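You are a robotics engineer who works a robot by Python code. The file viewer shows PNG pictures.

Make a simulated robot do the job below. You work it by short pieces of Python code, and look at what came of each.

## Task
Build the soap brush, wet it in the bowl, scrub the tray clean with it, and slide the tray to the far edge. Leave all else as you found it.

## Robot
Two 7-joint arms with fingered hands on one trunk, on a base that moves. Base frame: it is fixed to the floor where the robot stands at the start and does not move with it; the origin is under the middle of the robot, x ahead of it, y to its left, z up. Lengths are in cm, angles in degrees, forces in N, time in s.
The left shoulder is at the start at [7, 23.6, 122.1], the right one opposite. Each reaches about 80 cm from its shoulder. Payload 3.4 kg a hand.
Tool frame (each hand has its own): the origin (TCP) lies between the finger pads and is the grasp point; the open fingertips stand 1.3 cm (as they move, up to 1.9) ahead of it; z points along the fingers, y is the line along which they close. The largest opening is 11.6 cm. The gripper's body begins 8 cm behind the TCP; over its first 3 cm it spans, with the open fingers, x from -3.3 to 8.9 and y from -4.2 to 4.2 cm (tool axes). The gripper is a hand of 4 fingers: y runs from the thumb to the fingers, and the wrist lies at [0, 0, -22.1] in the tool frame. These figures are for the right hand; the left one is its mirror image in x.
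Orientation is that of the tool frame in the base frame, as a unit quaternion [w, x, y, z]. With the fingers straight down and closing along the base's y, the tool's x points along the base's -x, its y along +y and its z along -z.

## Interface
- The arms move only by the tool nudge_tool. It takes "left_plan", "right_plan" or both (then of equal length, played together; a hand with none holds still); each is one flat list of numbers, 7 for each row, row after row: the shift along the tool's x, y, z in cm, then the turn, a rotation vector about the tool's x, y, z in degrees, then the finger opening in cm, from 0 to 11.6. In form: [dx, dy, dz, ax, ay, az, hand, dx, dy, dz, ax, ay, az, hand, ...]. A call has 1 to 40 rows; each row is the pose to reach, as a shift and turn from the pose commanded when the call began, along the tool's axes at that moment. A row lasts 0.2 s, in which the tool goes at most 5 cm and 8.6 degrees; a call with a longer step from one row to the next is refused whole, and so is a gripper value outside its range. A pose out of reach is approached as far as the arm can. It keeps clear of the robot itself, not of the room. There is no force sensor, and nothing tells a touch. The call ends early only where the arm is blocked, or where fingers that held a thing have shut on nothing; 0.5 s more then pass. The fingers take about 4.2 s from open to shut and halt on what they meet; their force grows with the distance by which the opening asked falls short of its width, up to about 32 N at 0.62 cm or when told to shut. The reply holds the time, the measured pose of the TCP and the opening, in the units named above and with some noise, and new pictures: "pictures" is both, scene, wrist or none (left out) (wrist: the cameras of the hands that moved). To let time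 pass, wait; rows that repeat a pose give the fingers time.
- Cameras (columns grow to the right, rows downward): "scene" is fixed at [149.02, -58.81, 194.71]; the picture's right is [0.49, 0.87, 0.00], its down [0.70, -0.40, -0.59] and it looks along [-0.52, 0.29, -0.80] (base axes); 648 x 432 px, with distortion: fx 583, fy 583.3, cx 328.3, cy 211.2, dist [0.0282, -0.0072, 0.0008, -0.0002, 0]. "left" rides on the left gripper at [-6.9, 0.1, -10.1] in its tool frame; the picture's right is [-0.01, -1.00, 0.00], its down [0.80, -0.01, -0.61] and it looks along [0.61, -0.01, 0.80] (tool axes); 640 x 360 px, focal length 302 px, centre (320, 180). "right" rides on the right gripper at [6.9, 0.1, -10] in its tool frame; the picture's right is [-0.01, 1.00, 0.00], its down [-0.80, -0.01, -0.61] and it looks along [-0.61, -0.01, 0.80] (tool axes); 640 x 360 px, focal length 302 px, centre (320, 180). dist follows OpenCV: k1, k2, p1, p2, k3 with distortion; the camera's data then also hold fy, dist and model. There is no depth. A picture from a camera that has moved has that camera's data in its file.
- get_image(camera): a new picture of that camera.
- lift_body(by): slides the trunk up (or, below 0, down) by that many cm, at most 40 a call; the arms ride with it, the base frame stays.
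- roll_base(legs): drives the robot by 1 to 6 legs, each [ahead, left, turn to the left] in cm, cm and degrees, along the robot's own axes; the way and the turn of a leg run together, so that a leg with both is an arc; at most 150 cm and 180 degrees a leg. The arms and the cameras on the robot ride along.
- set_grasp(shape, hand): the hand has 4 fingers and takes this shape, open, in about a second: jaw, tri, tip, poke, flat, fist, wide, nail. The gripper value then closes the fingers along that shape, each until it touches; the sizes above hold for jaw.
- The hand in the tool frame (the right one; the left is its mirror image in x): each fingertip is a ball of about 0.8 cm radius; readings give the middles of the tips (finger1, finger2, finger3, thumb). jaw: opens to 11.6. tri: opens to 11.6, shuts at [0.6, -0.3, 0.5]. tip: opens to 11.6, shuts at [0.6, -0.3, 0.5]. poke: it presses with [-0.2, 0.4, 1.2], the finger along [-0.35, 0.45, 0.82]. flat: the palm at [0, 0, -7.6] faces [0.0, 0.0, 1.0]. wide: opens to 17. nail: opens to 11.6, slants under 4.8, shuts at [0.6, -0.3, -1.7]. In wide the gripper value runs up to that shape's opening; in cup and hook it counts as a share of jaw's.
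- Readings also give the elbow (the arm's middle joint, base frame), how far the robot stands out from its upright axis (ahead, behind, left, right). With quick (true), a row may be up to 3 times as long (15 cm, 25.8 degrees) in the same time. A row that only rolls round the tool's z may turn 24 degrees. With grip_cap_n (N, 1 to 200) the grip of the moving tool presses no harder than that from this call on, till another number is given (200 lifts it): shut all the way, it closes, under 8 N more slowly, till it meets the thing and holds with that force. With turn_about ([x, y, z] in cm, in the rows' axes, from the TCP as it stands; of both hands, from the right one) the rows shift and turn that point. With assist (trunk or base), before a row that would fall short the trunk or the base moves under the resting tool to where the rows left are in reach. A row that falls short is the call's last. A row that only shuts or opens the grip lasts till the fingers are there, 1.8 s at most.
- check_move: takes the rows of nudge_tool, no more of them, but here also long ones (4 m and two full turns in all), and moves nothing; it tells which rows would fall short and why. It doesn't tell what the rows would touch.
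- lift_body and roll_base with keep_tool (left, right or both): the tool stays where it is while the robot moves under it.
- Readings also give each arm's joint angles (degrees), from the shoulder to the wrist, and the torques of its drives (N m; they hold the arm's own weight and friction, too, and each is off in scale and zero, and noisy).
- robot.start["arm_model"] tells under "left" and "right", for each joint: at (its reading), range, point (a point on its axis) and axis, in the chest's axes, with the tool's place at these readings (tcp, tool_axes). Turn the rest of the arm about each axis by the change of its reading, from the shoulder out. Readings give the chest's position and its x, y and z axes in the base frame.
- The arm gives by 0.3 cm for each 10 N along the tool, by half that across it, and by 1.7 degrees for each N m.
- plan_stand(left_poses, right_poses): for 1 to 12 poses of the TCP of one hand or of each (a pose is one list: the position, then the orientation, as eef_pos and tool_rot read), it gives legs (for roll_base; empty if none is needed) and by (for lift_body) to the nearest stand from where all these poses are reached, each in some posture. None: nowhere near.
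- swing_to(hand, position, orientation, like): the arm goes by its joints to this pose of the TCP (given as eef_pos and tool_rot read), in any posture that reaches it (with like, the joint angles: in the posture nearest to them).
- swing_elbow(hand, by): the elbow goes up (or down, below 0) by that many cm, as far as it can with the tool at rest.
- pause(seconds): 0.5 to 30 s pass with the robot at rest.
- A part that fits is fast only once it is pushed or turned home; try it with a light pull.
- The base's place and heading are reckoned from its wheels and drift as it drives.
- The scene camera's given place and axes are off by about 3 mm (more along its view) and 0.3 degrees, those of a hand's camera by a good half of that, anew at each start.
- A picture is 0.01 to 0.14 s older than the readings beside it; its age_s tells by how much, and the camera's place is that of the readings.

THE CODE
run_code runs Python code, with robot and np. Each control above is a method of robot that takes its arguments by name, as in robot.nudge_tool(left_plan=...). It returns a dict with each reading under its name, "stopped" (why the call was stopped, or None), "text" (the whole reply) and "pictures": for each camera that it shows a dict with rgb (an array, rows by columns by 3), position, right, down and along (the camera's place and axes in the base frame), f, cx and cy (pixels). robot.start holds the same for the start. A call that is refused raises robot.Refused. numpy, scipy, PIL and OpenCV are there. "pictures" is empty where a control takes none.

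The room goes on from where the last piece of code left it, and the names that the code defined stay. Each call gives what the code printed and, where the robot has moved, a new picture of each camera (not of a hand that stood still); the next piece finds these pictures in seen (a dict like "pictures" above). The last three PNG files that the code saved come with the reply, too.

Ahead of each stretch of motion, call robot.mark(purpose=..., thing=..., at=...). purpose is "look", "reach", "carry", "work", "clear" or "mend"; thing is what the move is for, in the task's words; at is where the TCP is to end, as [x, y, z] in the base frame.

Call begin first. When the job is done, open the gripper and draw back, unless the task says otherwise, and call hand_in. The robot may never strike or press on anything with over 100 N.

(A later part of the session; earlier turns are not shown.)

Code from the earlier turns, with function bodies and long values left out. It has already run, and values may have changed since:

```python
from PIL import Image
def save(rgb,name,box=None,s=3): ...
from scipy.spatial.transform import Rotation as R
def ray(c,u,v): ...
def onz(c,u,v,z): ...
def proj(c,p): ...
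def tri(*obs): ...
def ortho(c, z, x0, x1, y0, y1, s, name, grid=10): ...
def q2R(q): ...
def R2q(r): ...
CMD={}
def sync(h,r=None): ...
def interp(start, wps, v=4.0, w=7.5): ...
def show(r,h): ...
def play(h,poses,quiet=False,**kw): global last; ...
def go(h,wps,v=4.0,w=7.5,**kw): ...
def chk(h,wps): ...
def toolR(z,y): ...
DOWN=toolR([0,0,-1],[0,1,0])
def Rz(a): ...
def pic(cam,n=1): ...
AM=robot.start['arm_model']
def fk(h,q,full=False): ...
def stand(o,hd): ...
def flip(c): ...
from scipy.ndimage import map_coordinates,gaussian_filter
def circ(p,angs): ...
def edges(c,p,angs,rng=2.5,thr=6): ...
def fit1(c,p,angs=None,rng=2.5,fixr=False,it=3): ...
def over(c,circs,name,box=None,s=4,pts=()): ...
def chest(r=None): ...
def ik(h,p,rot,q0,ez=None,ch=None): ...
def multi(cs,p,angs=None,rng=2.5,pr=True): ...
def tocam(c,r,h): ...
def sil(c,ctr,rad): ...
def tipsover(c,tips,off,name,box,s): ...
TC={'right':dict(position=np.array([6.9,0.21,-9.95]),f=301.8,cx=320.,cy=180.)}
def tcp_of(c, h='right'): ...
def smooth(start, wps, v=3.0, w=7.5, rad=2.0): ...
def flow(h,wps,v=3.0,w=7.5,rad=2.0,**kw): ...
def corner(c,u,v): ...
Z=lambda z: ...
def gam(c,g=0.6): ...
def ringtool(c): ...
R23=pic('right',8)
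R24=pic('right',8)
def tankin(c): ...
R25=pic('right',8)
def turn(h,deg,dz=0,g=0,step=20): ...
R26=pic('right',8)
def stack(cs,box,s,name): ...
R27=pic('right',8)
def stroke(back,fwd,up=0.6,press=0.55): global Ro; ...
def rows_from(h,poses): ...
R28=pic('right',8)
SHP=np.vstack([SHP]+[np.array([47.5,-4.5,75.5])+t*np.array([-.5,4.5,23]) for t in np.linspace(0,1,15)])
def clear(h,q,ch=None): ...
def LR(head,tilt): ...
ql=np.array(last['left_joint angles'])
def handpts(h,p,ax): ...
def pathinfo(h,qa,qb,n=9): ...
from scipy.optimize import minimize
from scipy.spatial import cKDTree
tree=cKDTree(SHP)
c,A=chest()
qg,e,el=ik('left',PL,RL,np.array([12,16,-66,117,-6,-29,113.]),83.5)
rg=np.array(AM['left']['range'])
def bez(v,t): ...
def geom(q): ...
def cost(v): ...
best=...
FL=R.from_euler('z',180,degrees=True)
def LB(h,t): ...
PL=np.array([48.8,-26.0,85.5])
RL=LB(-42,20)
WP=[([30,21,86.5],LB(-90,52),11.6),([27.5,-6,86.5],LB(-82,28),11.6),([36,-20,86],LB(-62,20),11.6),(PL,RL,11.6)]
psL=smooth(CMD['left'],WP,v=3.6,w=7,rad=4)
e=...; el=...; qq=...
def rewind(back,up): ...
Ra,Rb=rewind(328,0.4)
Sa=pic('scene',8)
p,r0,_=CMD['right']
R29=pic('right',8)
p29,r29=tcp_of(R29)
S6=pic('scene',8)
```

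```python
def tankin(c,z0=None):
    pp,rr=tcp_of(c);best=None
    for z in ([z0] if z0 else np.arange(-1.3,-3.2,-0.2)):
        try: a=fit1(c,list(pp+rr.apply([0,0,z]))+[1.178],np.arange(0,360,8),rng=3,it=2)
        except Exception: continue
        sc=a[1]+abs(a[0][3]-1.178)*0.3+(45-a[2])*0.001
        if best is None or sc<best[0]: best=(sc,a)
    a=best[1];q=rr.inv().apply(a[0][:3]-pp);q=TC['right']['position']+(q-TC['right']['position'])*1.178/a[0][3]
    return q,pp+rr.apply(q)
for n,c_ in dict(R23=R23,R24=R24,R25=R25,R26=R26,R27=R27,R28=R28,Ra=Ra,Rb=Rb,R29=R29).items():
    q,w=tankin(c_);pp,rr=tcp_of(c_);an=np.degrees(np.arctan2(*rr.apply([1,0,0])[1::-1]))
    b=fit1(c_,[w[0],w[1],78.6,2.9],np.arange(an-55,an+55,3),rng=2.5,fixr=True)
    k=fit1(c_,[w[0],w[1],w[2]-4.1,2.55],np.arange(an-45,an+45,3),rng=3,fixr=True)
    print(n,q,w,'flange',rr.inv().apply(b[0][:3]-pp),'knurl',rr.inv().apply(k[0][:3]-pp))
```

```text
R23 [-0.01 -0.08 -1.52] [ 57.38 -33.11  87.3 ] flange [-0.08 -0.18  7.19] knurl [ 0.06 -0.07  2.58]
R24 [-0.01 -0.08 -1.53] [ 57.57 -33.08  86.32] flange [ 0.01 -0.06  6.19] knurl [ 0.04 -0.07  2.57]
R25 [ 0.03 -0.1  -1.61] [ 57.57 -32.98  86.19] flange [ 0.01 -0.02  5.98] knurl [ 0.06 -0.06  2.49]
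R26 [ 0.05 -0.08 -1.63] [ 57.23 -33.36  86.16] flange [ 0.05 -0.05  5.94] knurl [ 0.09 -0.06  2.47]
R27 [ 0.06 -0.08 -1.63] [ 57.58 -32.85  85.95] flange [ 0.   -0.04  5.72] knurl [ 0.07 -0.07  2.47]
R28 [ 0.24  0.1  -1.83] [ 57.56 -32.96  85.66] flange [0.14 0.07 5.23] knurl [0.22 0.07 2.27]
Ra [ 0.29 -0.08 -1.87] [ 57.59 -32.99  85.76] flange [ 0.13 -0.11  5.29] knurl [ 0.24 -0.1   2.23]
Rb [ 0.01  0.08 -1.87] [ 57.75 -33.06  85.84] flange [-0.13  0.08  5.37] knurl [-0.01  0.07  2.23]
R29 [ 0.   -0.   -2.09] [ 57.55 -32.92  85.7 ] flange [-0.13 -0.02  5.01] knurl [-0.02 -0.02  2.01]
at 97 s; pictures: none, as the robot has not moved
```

```python
p,r0,_=CMD['right']
ps=[(p-[0,0,.3],r0,0),(p-[0,0,.55],r0,0)]+[(p-[0,0,.55],r0*R.from_euler('z',a,degrees=True),0) for a in (2,4,6.5)]
r=play('right',ps)
R30=pic('right',8);p30,r30=tcp_of(R30);print(p30,CMD['right'][0]-p30,tankin(R30))
def unwrap(c,z1=76.8,z2=80.3):
    q,w=tankin(c);pp,rr=tcp_of(c);rows=[]
    an=np.radians(np.arange(-50,50,0.1))
    for dz,rad in [(9.3-0.02*i,2.85) for i in range(90)]+[(5.8-0.02*i,2.76) for i in range(90)]:
        X=np.stack([q[0]+rad*np.cos(an),q[1]+rad*np.sin(an),np.full(len(an),q[2]+dz)],1);uv=proj(c,pp+rr.apply(X))
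        rows.append(np.stack([map_coordinates(c['rgb'][...,k].astype(float),[uv[:,1],uv[:,0]],order=1) for k in range(3)],-1))
    return np.array(rows).astype(np.uint8)
Image.fromarray(np.vstack([unwrap(R29),unwrap(R30)])).save('b.png')
stack([R29,R30],(240,40,400,105),8,'a.png')
```

```text
t 98.2 stopped None right [ 57.58 -33.07  83.35] [0.001, 0.996, -0.09, 0.001] open 3.25 q [86.5, 71.3, -93.3, 119.6, 85.8, -84.8, 168.9] tau [-1.71, 0.04, -2.37, -0.71, -0.14, 1.29, 0.64] elbow [44.08, -60.1, 108.31]
[ 57.54 -32.87  83.54] [ 0.11 -0.46 -1.55] (array([ 0.01,  0.01, -2.13]), array([ 57.54, -32.89,  85.67]))
at 98 s; pictures: scene, right, b.png, a.png
```

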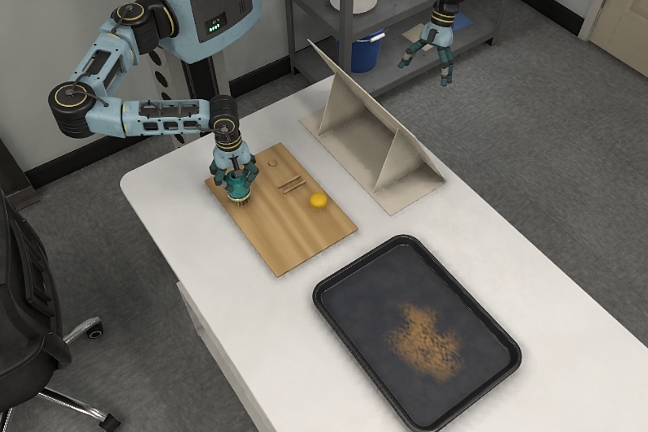

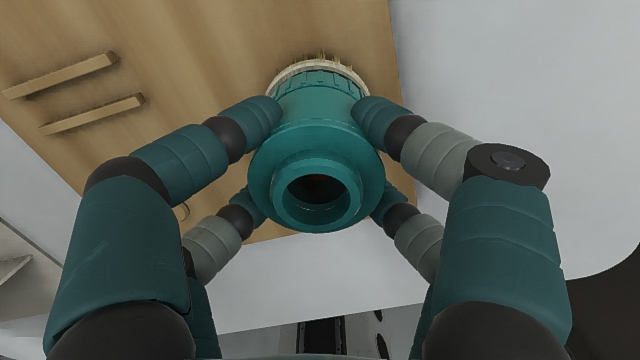

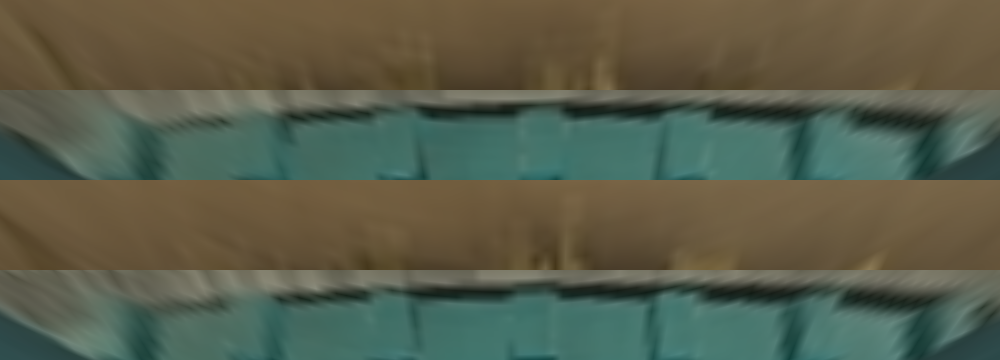

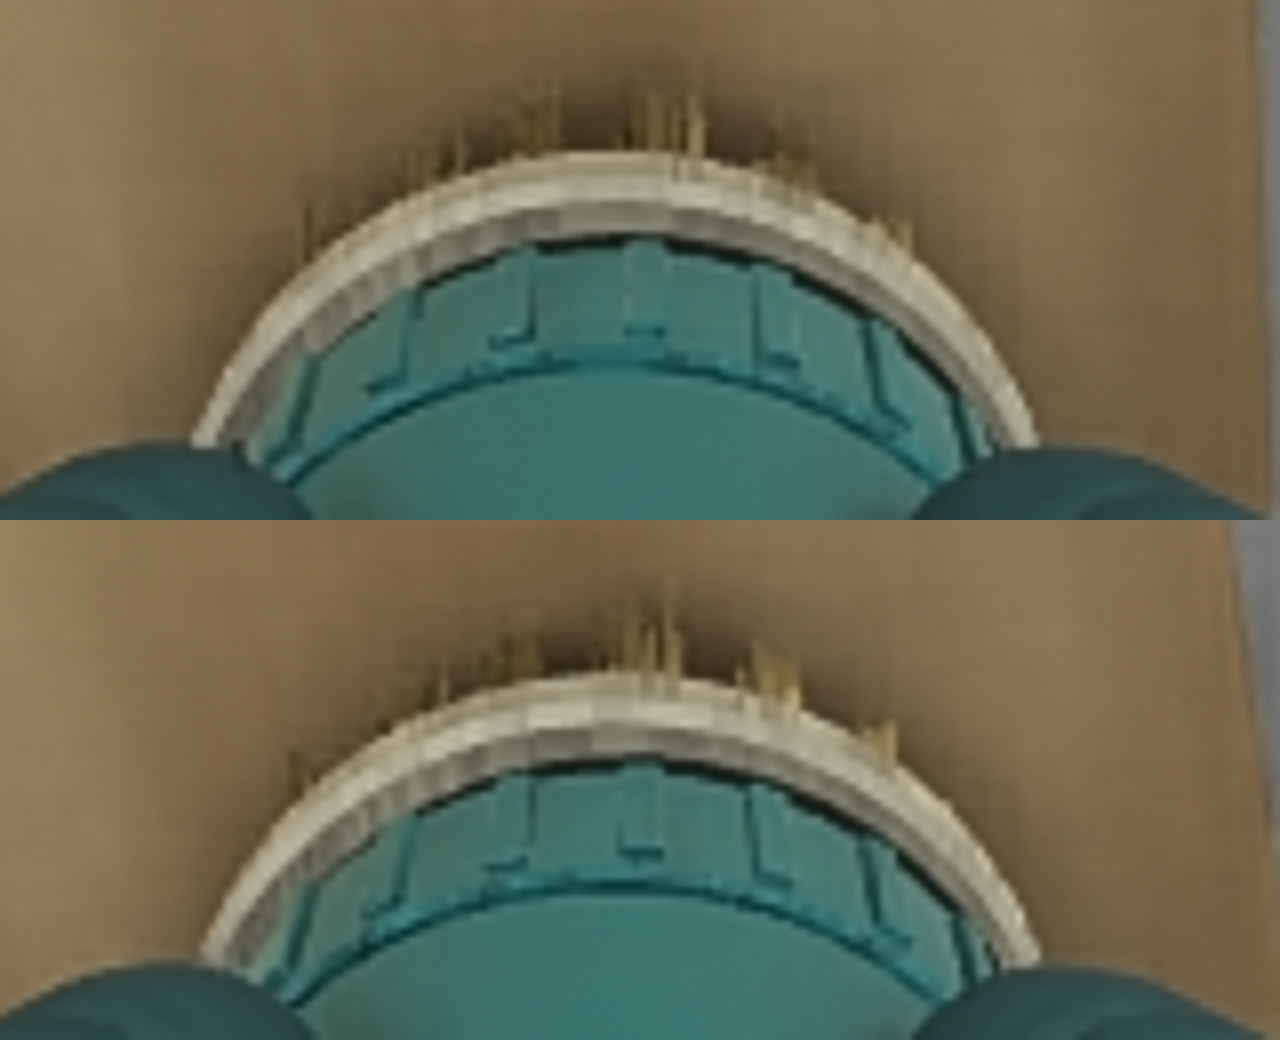

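```python
p,r0,_=CMD['right']
robot.mark(purpose="clear",thing="tank",at=(p+[0,0,1.5]).tolist())
r=play('right',[(p+[0,0,.7],r0,0),(p+[0,0,1.45],r0,0),(p+[0,0,1.45],r0,6.0)])
R31=pic('right',8);print(tankin(R31))
stack([R29,R30,R31],(270,45,370,90),11,'a.png')
L3=pic('left',8);save(flip(L3),'b.png',(250,85,370,225),8)
```

```text
t 100.0 stopped None right [ 57.67 -32.95  83.51] [0.0, 0.995, -0.101, 0.001] open 6.0 q [86.6, 71.8, -92.8, 120.5, 85.9, -85.3, 170.7] tau [8.47, 0.97, 5.78, 0.52, -0.04, 0.14, 0.02] elbow [44.35, -60.22, 108.35]
(array([ 0.01, -0.05, -2.01]), array([ 57.67, -32.79,  85.6 ]))
at 100 s; pictures: scene, right, a.png, b.png
```

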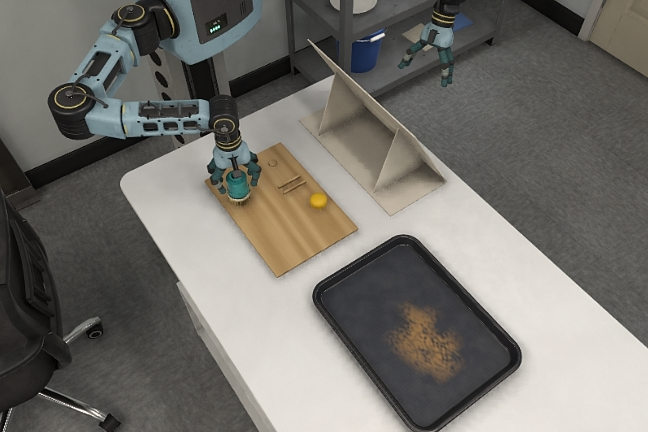

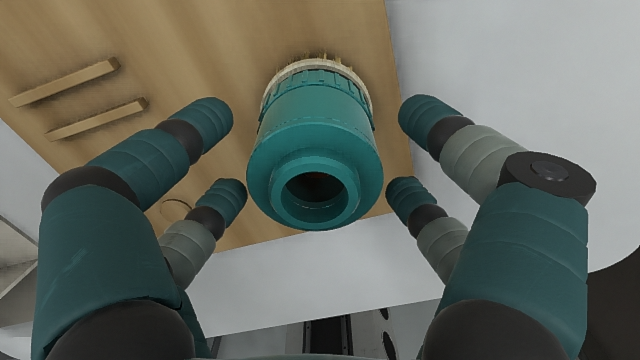

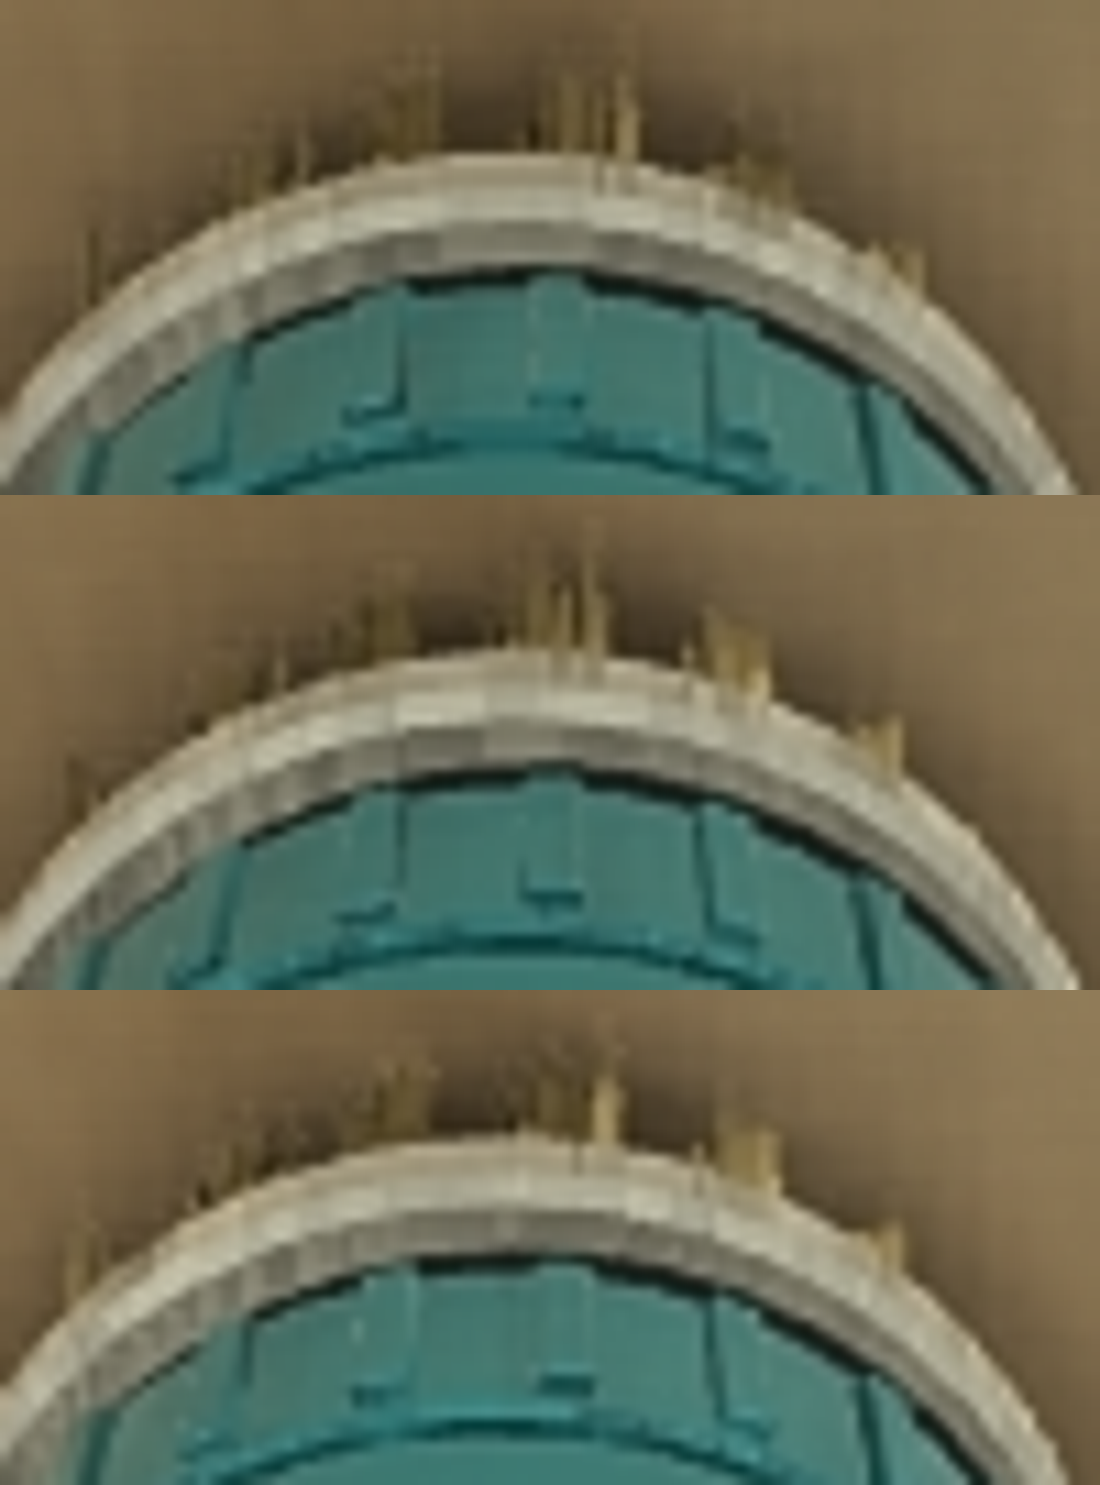

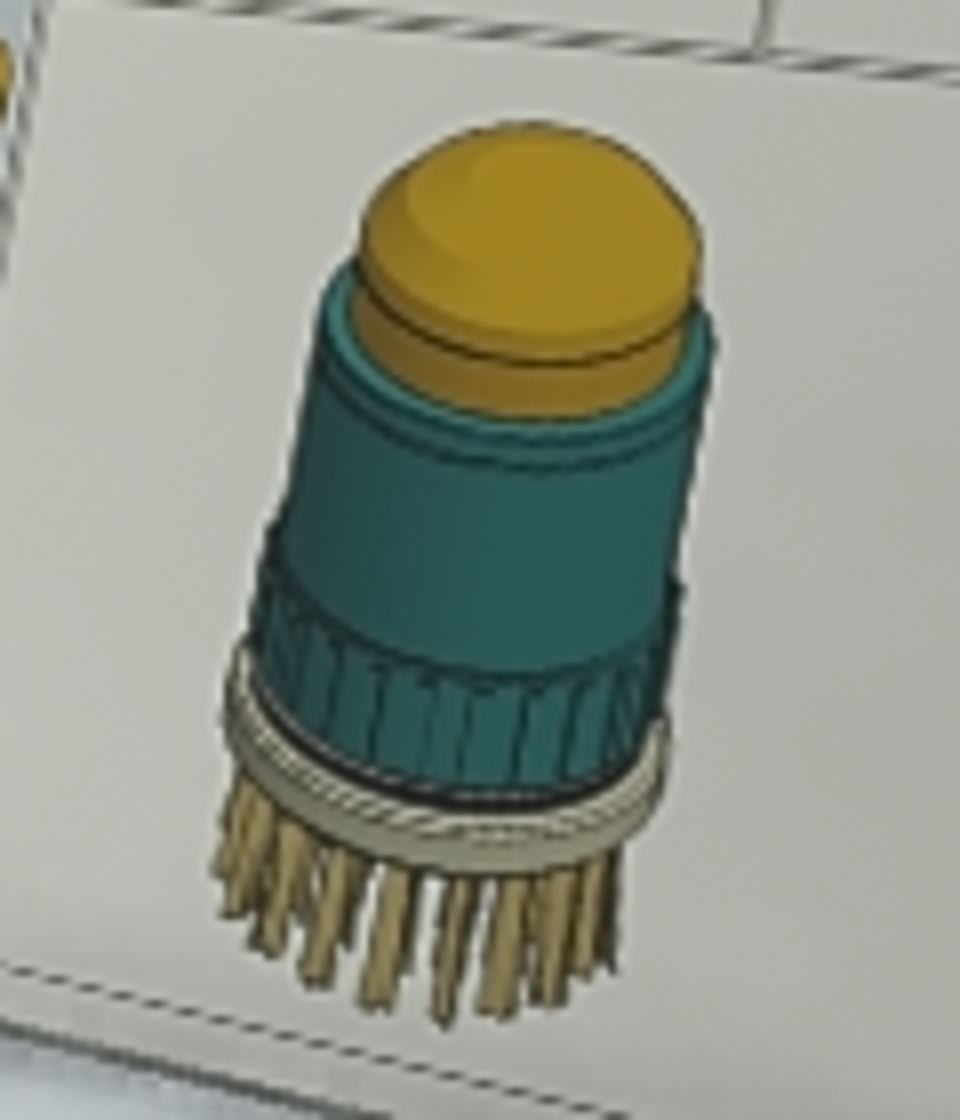

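```python
p,r0,_=CMD['right']
robot.mark(purpose="work",thing="screw the tank tight on the head",at=p.tolist())
r1=r0*R.from_euler('z',-30,degrees=True)
ps=turn('right',-30,0,5.6,step=16)+[(p,r1,0),(p-[0,0,.7],r1,0),(p-[0,0,1.4],r1,0),(p-[0,0,2.05],r1,0)]+[(p-[0,0,2.05],r1*R.from_euler('z',a,degrees=True),0) for a in (4,8,12,16,20)]
r=play('right',ps)
R32=pic('right',8);p32,r32=tcp_of(R32);print(p32,CMD['right'][0]-p32,tankin(R32))
stack([R31,R32],(270,45,370,100),11,'a.png')
```

```text
t 104.2 stopped None right [ 57.58 -32.86  83.  ] [0.001, 1.0, -0.001, 0.004] open 3.35 q [86.9, 71.3, -94.3, 119.6, 85.3, -84.1, 158.9] tau [-4.83, 0.18, -4.36, -0.59, 0.13, 1.33, 0.75] elbow [43.96, -60.06, 108.2]
[ 57.59 -32.87  83.2 ] [ 0.06 -0.46 -1.81] (array([ 0.03,  0.01, -2.43]), array([ 57.59, -32.88,  85.64]))
at 104 s; pictures: scene, right, left, a.png
```

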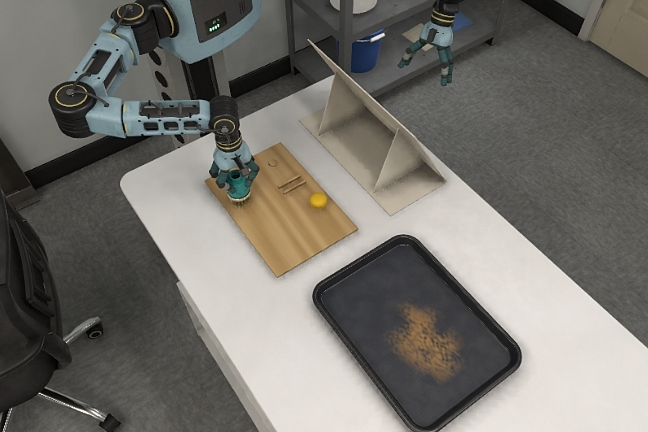

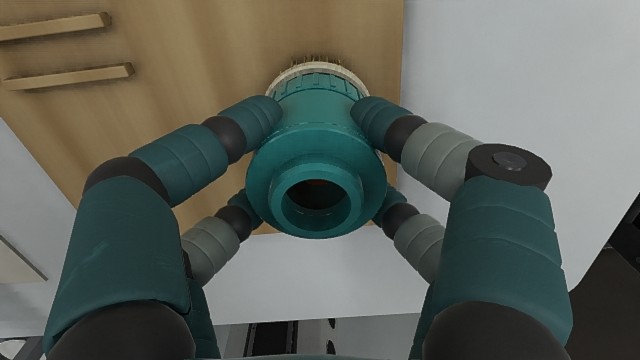

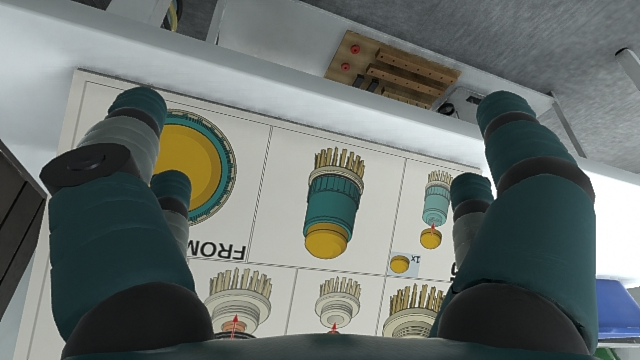

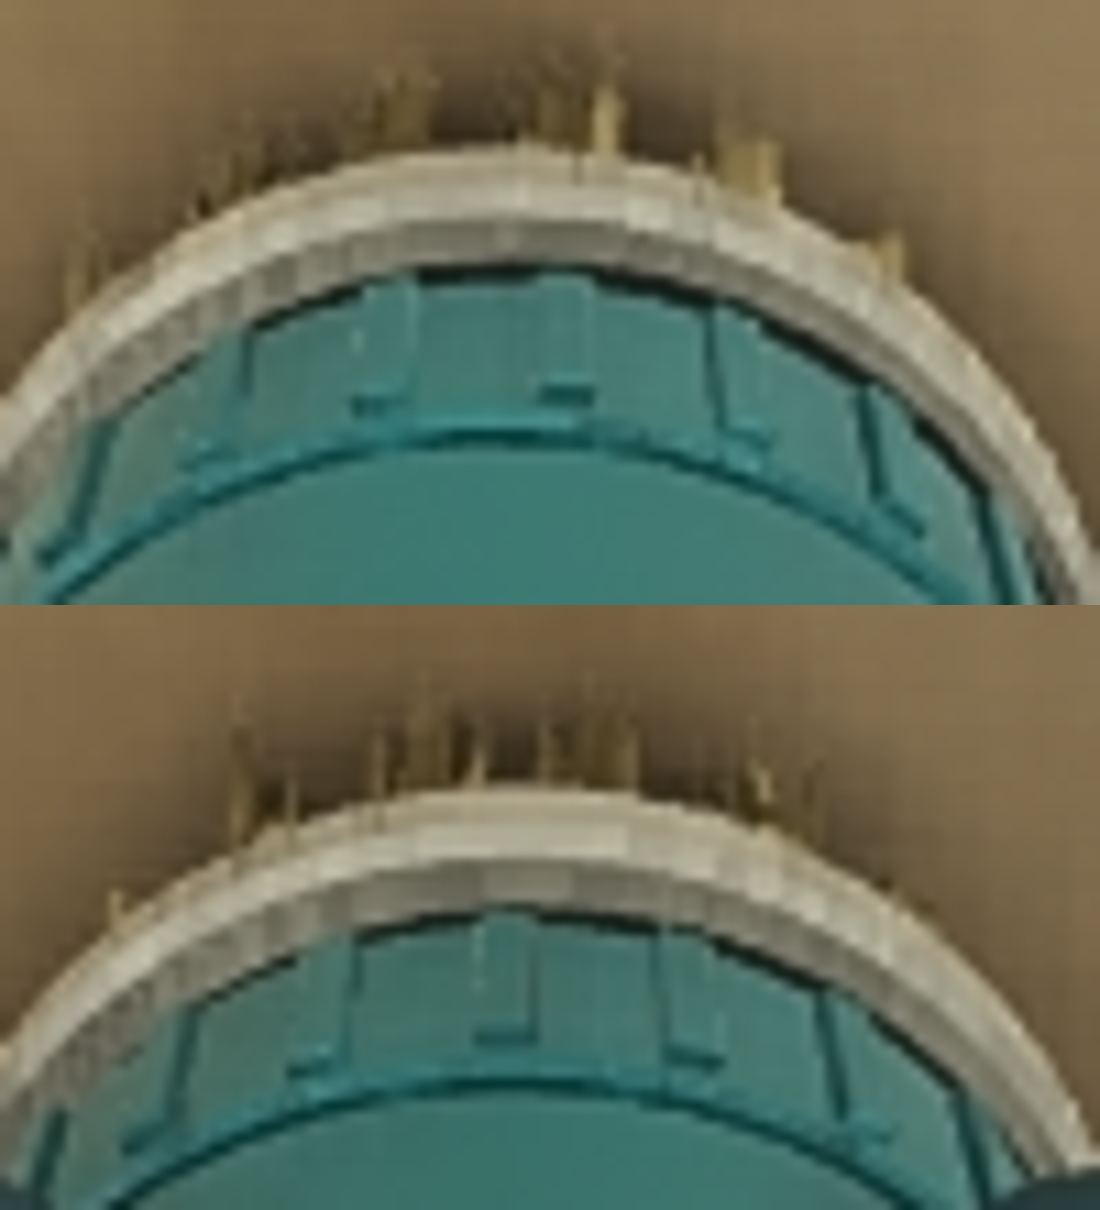

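```python
p,r0,_=CMD['right']
robot.mark(purpose="clear",thing="tank",at=[float(p[0]),float(p[1]),89.])
r=play('right',[(p+[0,0,.8],r0,0),(p+[0,0,1.7],r0,0),(p+[0,0,1.7],r0,6.2)],quiet=True)
R33=pic('right',8);print(tankin(R33),CMD['right'][0])
qT,wT=tankin(R33);BR=CMD['right'][0]+r0.apply(qT);print('brush top in commanded frame',BR)
RB=Rz(-115)*DOWN
B=np.array([68.45,-16.6,77.8])
robot.mark(purpose="reach",thing="button of the soap brush",at=B.tolist())
r=flow('right',[([p[0],p[1],89],Rz(-165)*DOWN,6.2),([B[0]-2,B[1]-3,88.5],Rz(-125)*DOWN,6.2),([B[0],B[1],82],RB,6.2)],v=2.6,w=8,rad=1.6)
R34=pic('right',8);p34,r34=tcp_of(R34);print(p34,CMD['right'][0]-p34)
over(R34,[[68.5,-16.4,76.35,2.2],[68.5,-16.4,77.5,2.2]],'a.png',(220,50,420,360),4)
```

```text
(array([ 0.04, -0.11, -2.42]), array([ 57.7 , -32.85,  85.72])) [ 57.65 -33.33  83.1 ]
brush top in commanded frame [ 57.69 -33.22  85.52]
t 108.9 stopped None right [ 68.51 -16.42  81.91] [0.003, 0.843, 0.538, 0.001] open 6.16 q [85.9, 29.4, -92.5, 72.5, 87.5, -84.6, 88.5] tau [14.23, 0.99, 6.08, 0.6, 0.05, 0.19, 0.07] elbow [51.96, -42.27, 107.27]
[ 68.39 -16.35  82.22] [ 0.06 -0.25 -0.22]
at 109 s; pictures: scene, right, a.png
```

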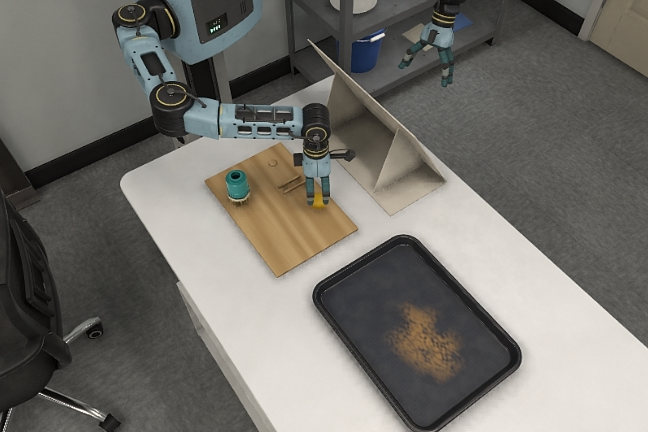

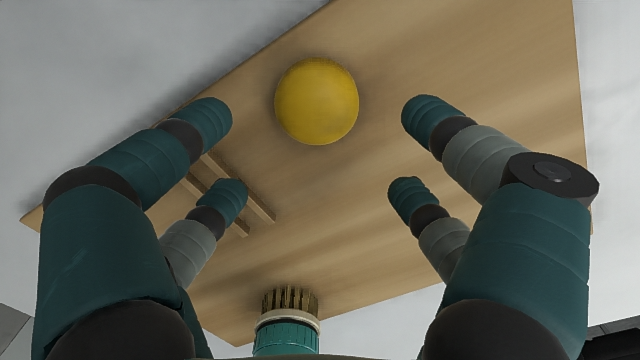

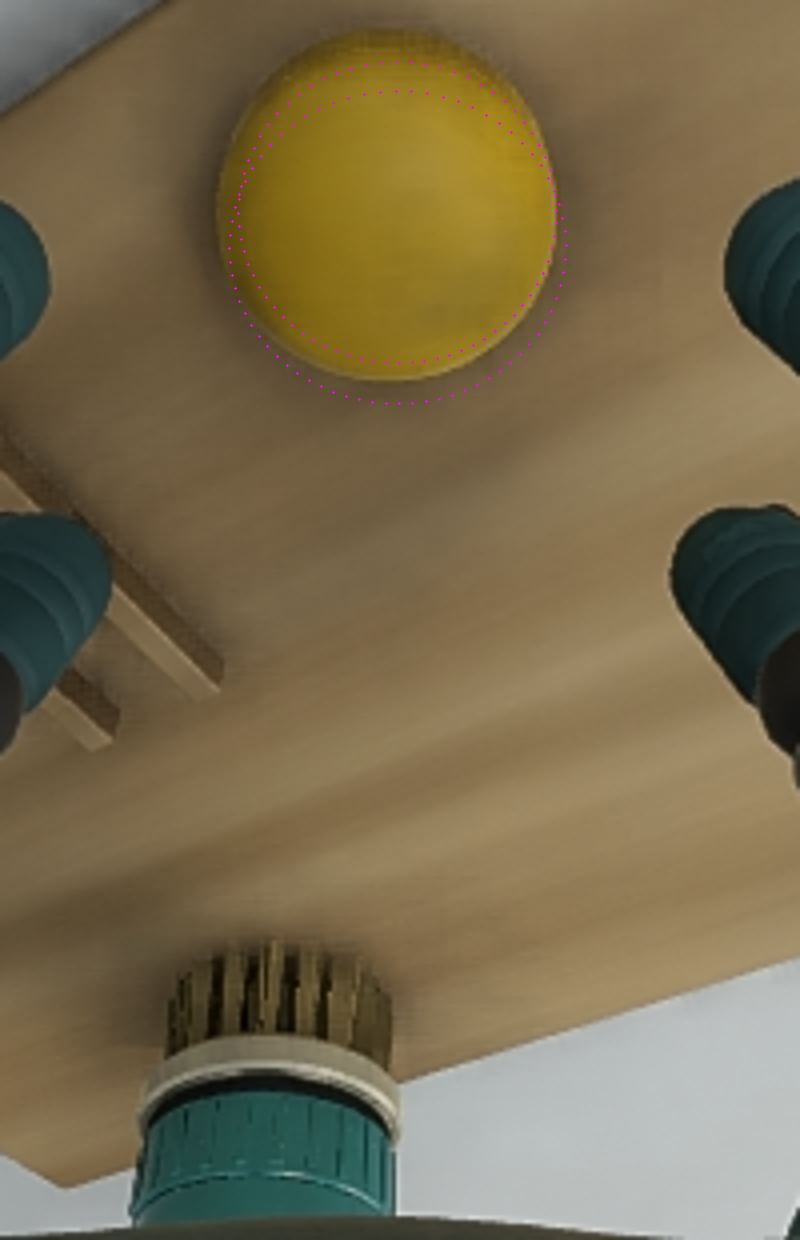

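```python
a=fit1(R34,[68.55,-15.95,76.35,2.2],np.arange(15,115,3),rng=3);b=fit1(R34,[68.5,-16.0,77.6,2.23],np.arange(155,335,3),rng=3);print(a,b)
Bc=(a[0][:2]+b[0][:2])/2 if np.linalg.norm(a[0][:2]-b[0][:2])<0.25 else b[0][:2]
d=np.append(Bc,76.35+1.0+0.45)-p34;print(d)
tg=CMD['right'][0]+d
r=go('right',[(tg+[0,0,2.2],RB,5.5,2.2),(tg,RB,5.0,0.8)])
R35=pic('right',8);p35,r35=tcp_of(R35);print(p35,CMD['right'][0]-p35)
a=fit1(R35,[*Bc,76.35,2.2],np.arange(15,115,3),rng=3);b=fit1(R35,[*Bc,77.6,2.23],np.r_[155:195:3,295:335:3],rng=3);print(a,b,r35.inv().apply(a[0][:3]-p35),r35.inv().apply(b[0][:3]-p35))
over(R35,[a[0],b[0]],'a.png',(190,70,450,240),5)
```

```text
(array([ 68.55, -15.96,  76.35,   2.19]), 0.004, 33) (array([ 68.55, -16.  ,  77.6 ,   2.15]), 0.012, 60)
[ 0.16  0.37 -4.42]
t 110.5 stopped None right [ 68.85 -16.05  77.6 ] [0.001, 0.844, 0.537, 0.002] open 5.04 q [81.3, 27.2, -93.2, 68.5, 85.1, -80.2, 87.4] tau [14.26, 1.28, 5.56, 0.82, -0.09, 0.22, 0.05] elbow [52.19, -41.15, 104.93]
[ 68.63 -16.13  77.8 ] [-0.02 -0.1  -0.22]
(array([ 68.58, -15.78,  76.35,   1.98]), 0.014, 21) (array([ 68.58, -16.13,  77.6 ,   2.18]), 0.016, 28) [ 0.3  -0.2   1.46] [-0.02 -0.05  0.2 ]
at 110 s; pictures: scene, right, a.png
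```

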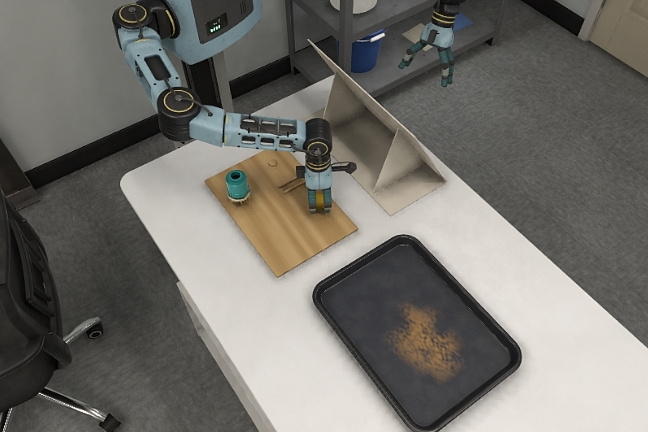

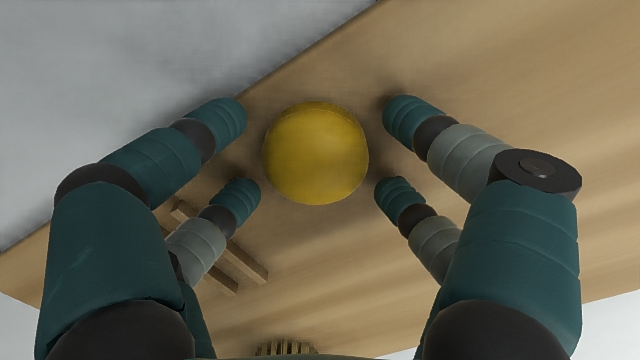

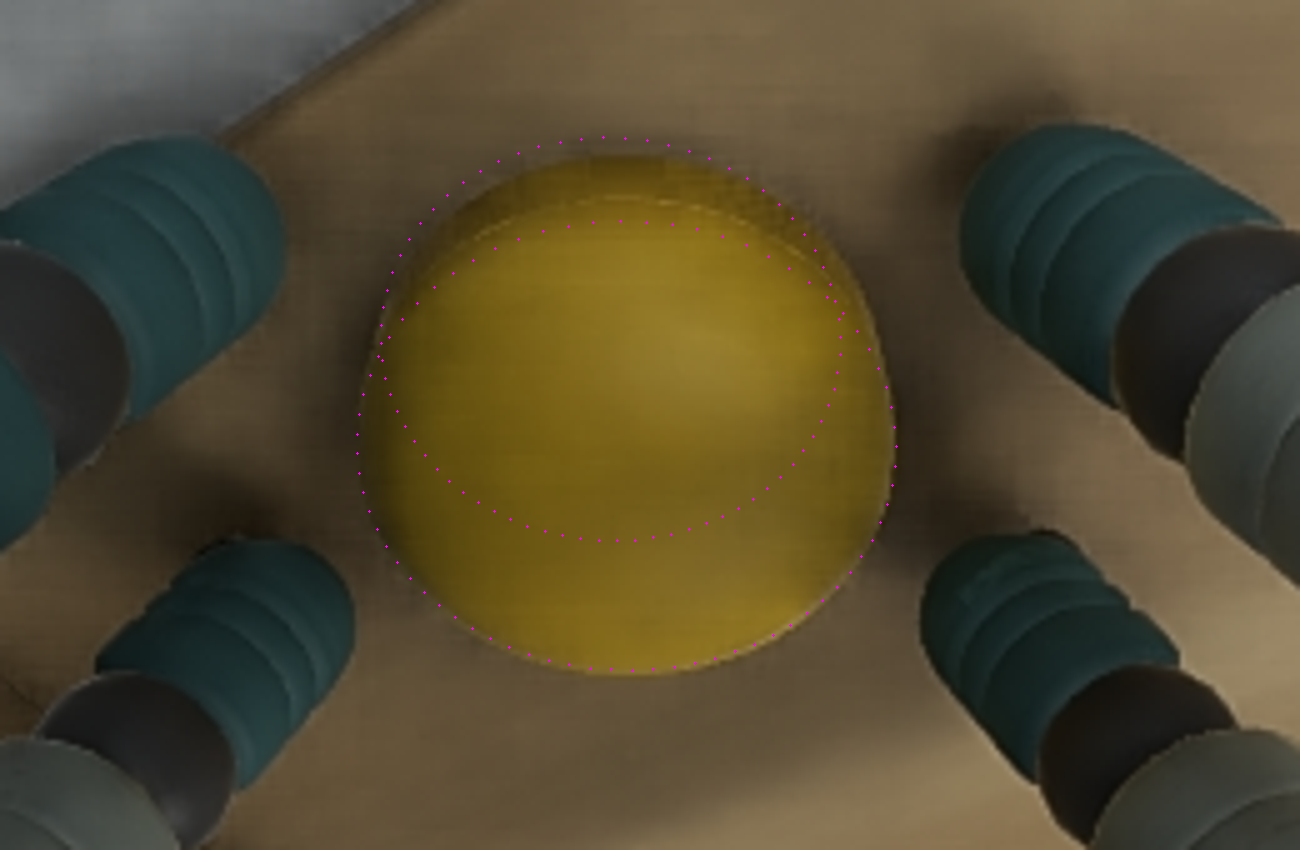

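```python
p=CMD['right'][0]+RB.apply([0,-0.04,0.13])
r=play('right',[(p,RB,4.4),(p,RB,0),(p,RB,0)],grip_cap_n=20);print(r['right_fingertips'])
R36=pic('right',8);p36,r36=tcp_of(R36);print(p36)
# button's lower edge lies about 1.3 ahead of the TCP
tg=np.array([BR[0],BR[1],BR[2]+1.3+0.8])
robot.mark(purpose="carry",thing="button onto the tank",at=(tg-[0,0,1.7]).tolist())
r=flow('right',[([p[0],p[1],88.3],RB,0),([tg[0],tg[1],88.6],RB,0),(tg,RB,0)],v=2.2,rad=1.6);print(r['right_fingertips'])
R37=pic('right',8);p37,r37=tcp_of(R37);print(p37,CMD['right'][0]-p37)
stack([R36,R37],(220,20,420,220),4,'a.png')
```

```text
t 112.4 stopped None right [ 68.68 -15.89  77.37] [0.001, 0.844, 0.537, 0.002] open 2.52 q [81.1, 27.1, -93.3, 68.5, 85.0, -80.1, 87.5] tau [14.66, 1.22, 5.44, 0.66, 0.02, 0.12, 0.03] elbow [51.96, -41.16, 105.09]
[[1.94, 1.93, 0.38], [-1.87, 2.03, 0.38], [-1.81, -1.86, 0.41], [1.97, -1.74, 0.25]]
[ 68.45 -15.9   77.68]
t 115.8 stopped None right [ 57.87 -33.01  87.48] [0.0, 0.844, 0.537, 0.003] open 2.44 q [90.6, 72.1, -89.3, 120.9, 90.5, -90.7, 94.2] tau [8.12, 0.67, 5.73, 0.01, 0.07, 0.07, -0.01] elbow [43.75, -60.2, 109.33]
[[1.94, 1.93, 0.38], [-1.87, 2.03, 0.38], [-1.81, -1.86, 0.41], [1.9, -1.7, 0.37]]
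[ 57.68 -32.89  87.77] [ 0.01 -0.33 -0.15]
at 116 s; pictures: scene, right, a.png
```

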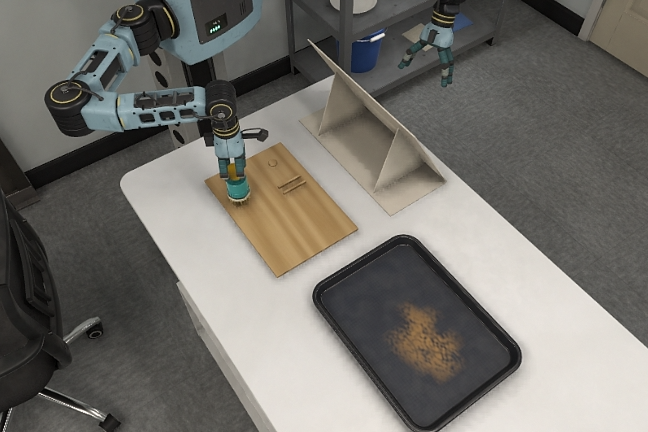

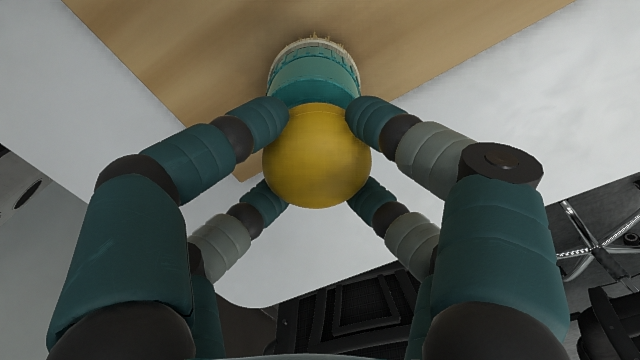

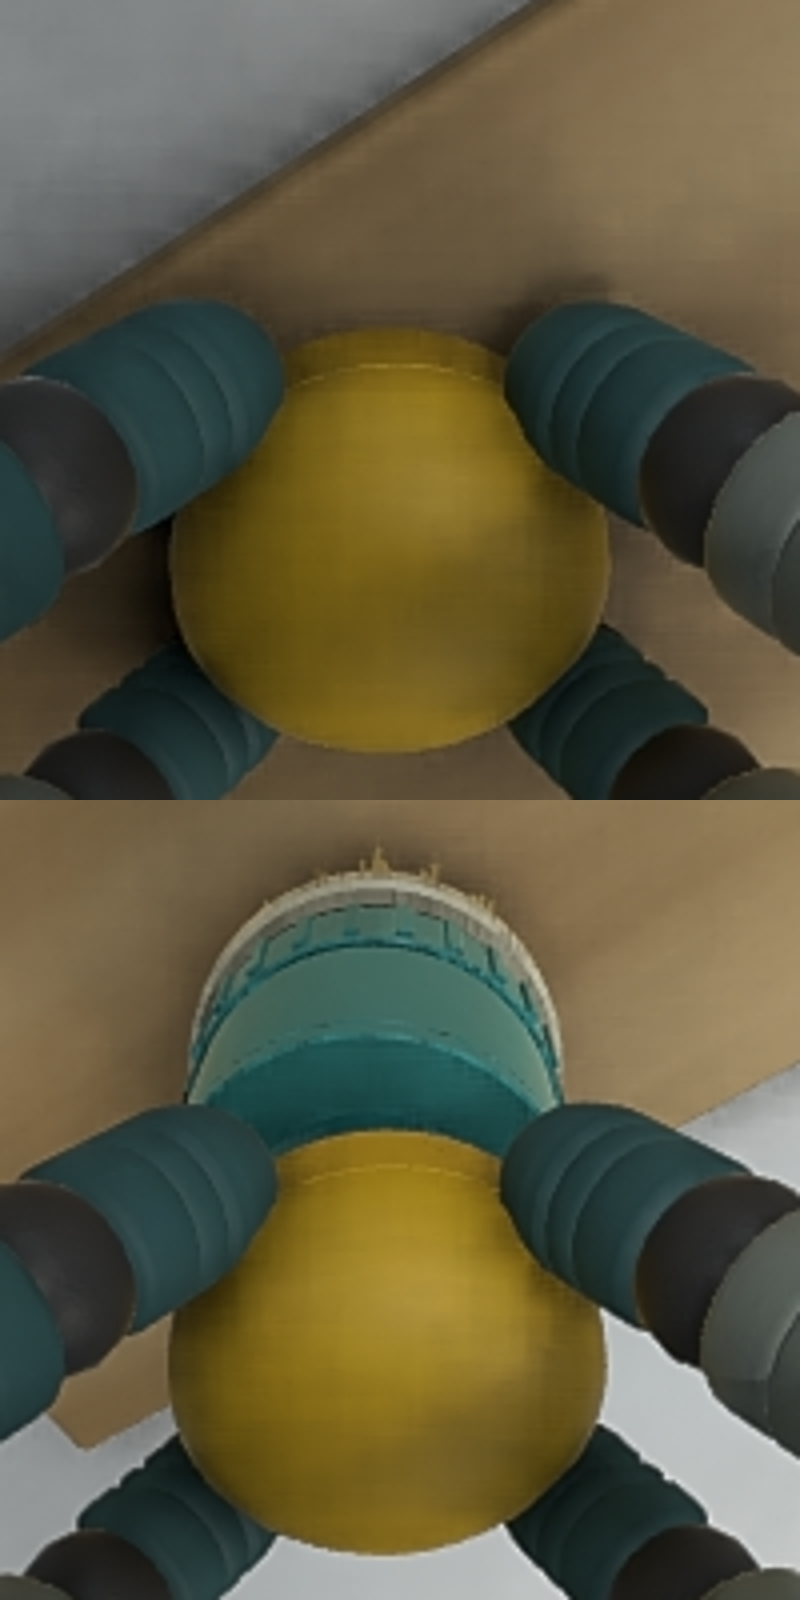

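```python
def intool(c,q,rad,angs,rng=3,fixr=True):
    pp,rr=tcp_of(c);an=np.degrees(np.arctan2(*rr.apply([1,0,0])[1::-1]))
    k=fit1(c,list(pp+rr.apply(q))+[rad],an+np.array(angs,float),rng=rng,fixr=fixr);return rr.inv().apply(k[0][:3]-pp),k[0],k[1:]
zt=p37[2]-85.68
a=intool(R37,[0,-.1,zt+4.1],2.55,range(-50,50,3));print('knurl',a)
b=intool(R37,[0,-.1,zt+0.89],2.5,range(-45,45,3));print('shoulder',b)
f_=intool(R37,[0,-.1,zt+7.05],2.9,list(range(-90,-30,3))+list(range(30,90,3)));print('flange',f_)
c1=intool(R37,[0,0,1.3],2.17,range(-30,30,3));print('button low edge',c1)
c2=intool(R37,[0,0,0.05],2.17,list(range(-125,-65,3))+list(range(65,125,3)));print('button rim',c2)
over(R37,[a[1],b[1],c1[1],c2[1]],'a.png',(240,20,400,220),6)
```

```text
knurl (array([-0.01, -0.23,  6.19]), array([ 57.5 , -32.78,  81.58,   2.55]), (0.006, 33))
shoulder (array([-0.02, -0.23,  2.98]), array([ 57.47, -32.8 ,  84.79,   2.5 ]), (0.009, 30))
flange (array([-0.08, -0.24,  9.14]), array([ 57.47, -32.83,  78.63,   2.9 ]), (0.011, 34))
button low edge (array([-0.03,  0.  ,  1.3 ]), array([ 57.68, -32.91,  86.47,   2.17]), (0.005, 20))
button rim (array([-0.2 , -0.03,  0.05]), array([ 57.57, -33.05,  87.72,   2.17]), (0.022, 32))
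at 116 s; pictures: a.png
```

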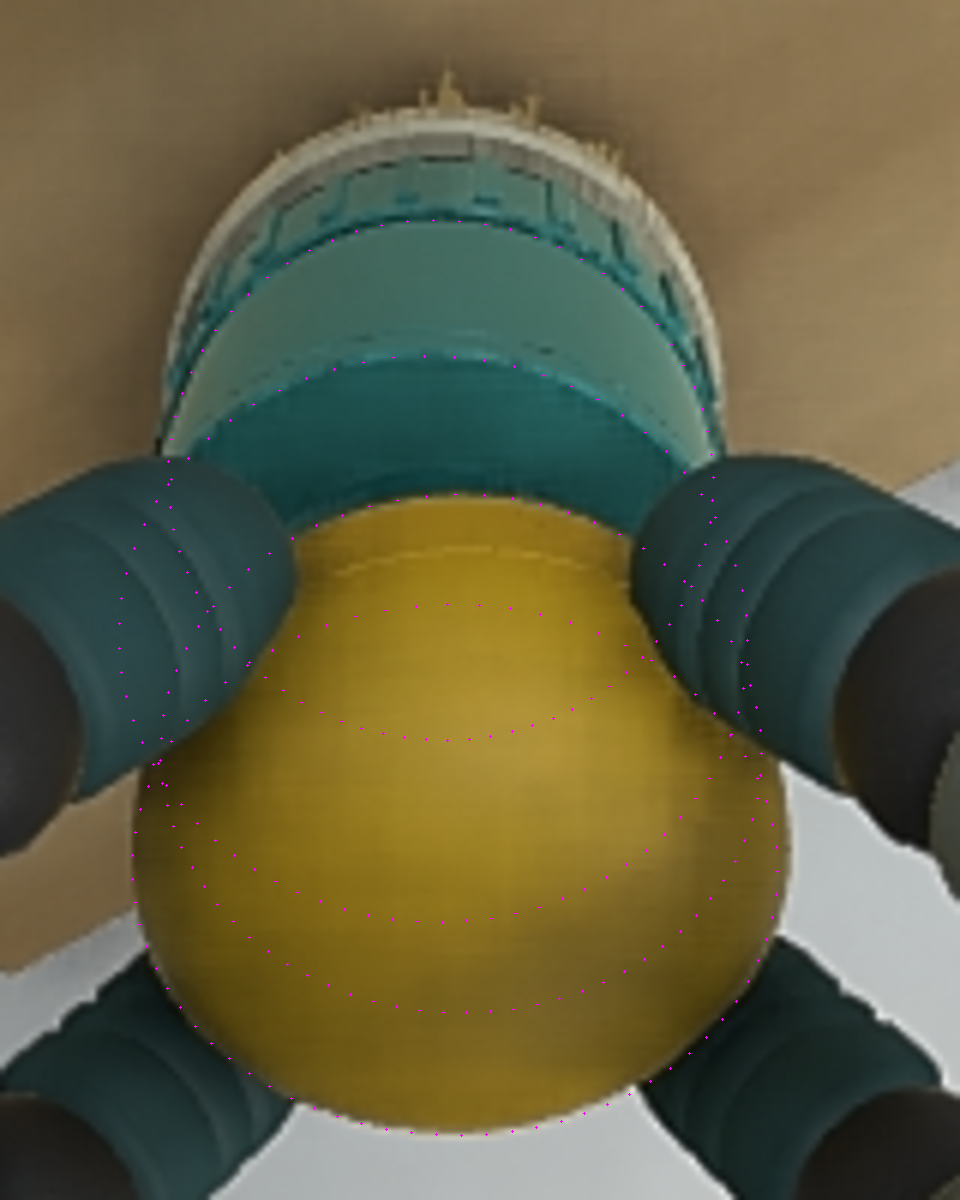

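```python
p=CMD['right'][0]+RB.apply([0.0,-0.22,0]);ZB=p[2]
r=go('right',[(p-[0,0,.4],RB,0,.5),(p-[0,0,1.7],RB,0,.33)]);print(r['right_fingertips'])
R38=pic('right',8);p38,r38=tcp_of(R38);print(p38,CMD['right'][0]-p38)
stack([R37,R38],(240,25,400,135),6,'a.png')
```

```text
t 117.5 stopped None right [ 57.6  -32.97  85.85] [0.001, 0.844, 0.537, 0.002] open 2.47 q [88.6, 72.0, -90.3, 121.1, 88.5, -88.6, 94.5] tau [8.05, 1.17, 5.67, 0.47, 0.0, 0.26, 0.03] elbow [43.79, -60.01, 109.12]
[[1.94, 1.93, 0.38], [-1.87, 2.03, 0.38], [-1.81, -1.86, 0.41], [1.9, -1.7, 0.37]]
[ 57.44 -32.99  86.02] [ 0.05 -0.13 -0.1 ]
at 117 s; pictures: scene, right, a.png
```

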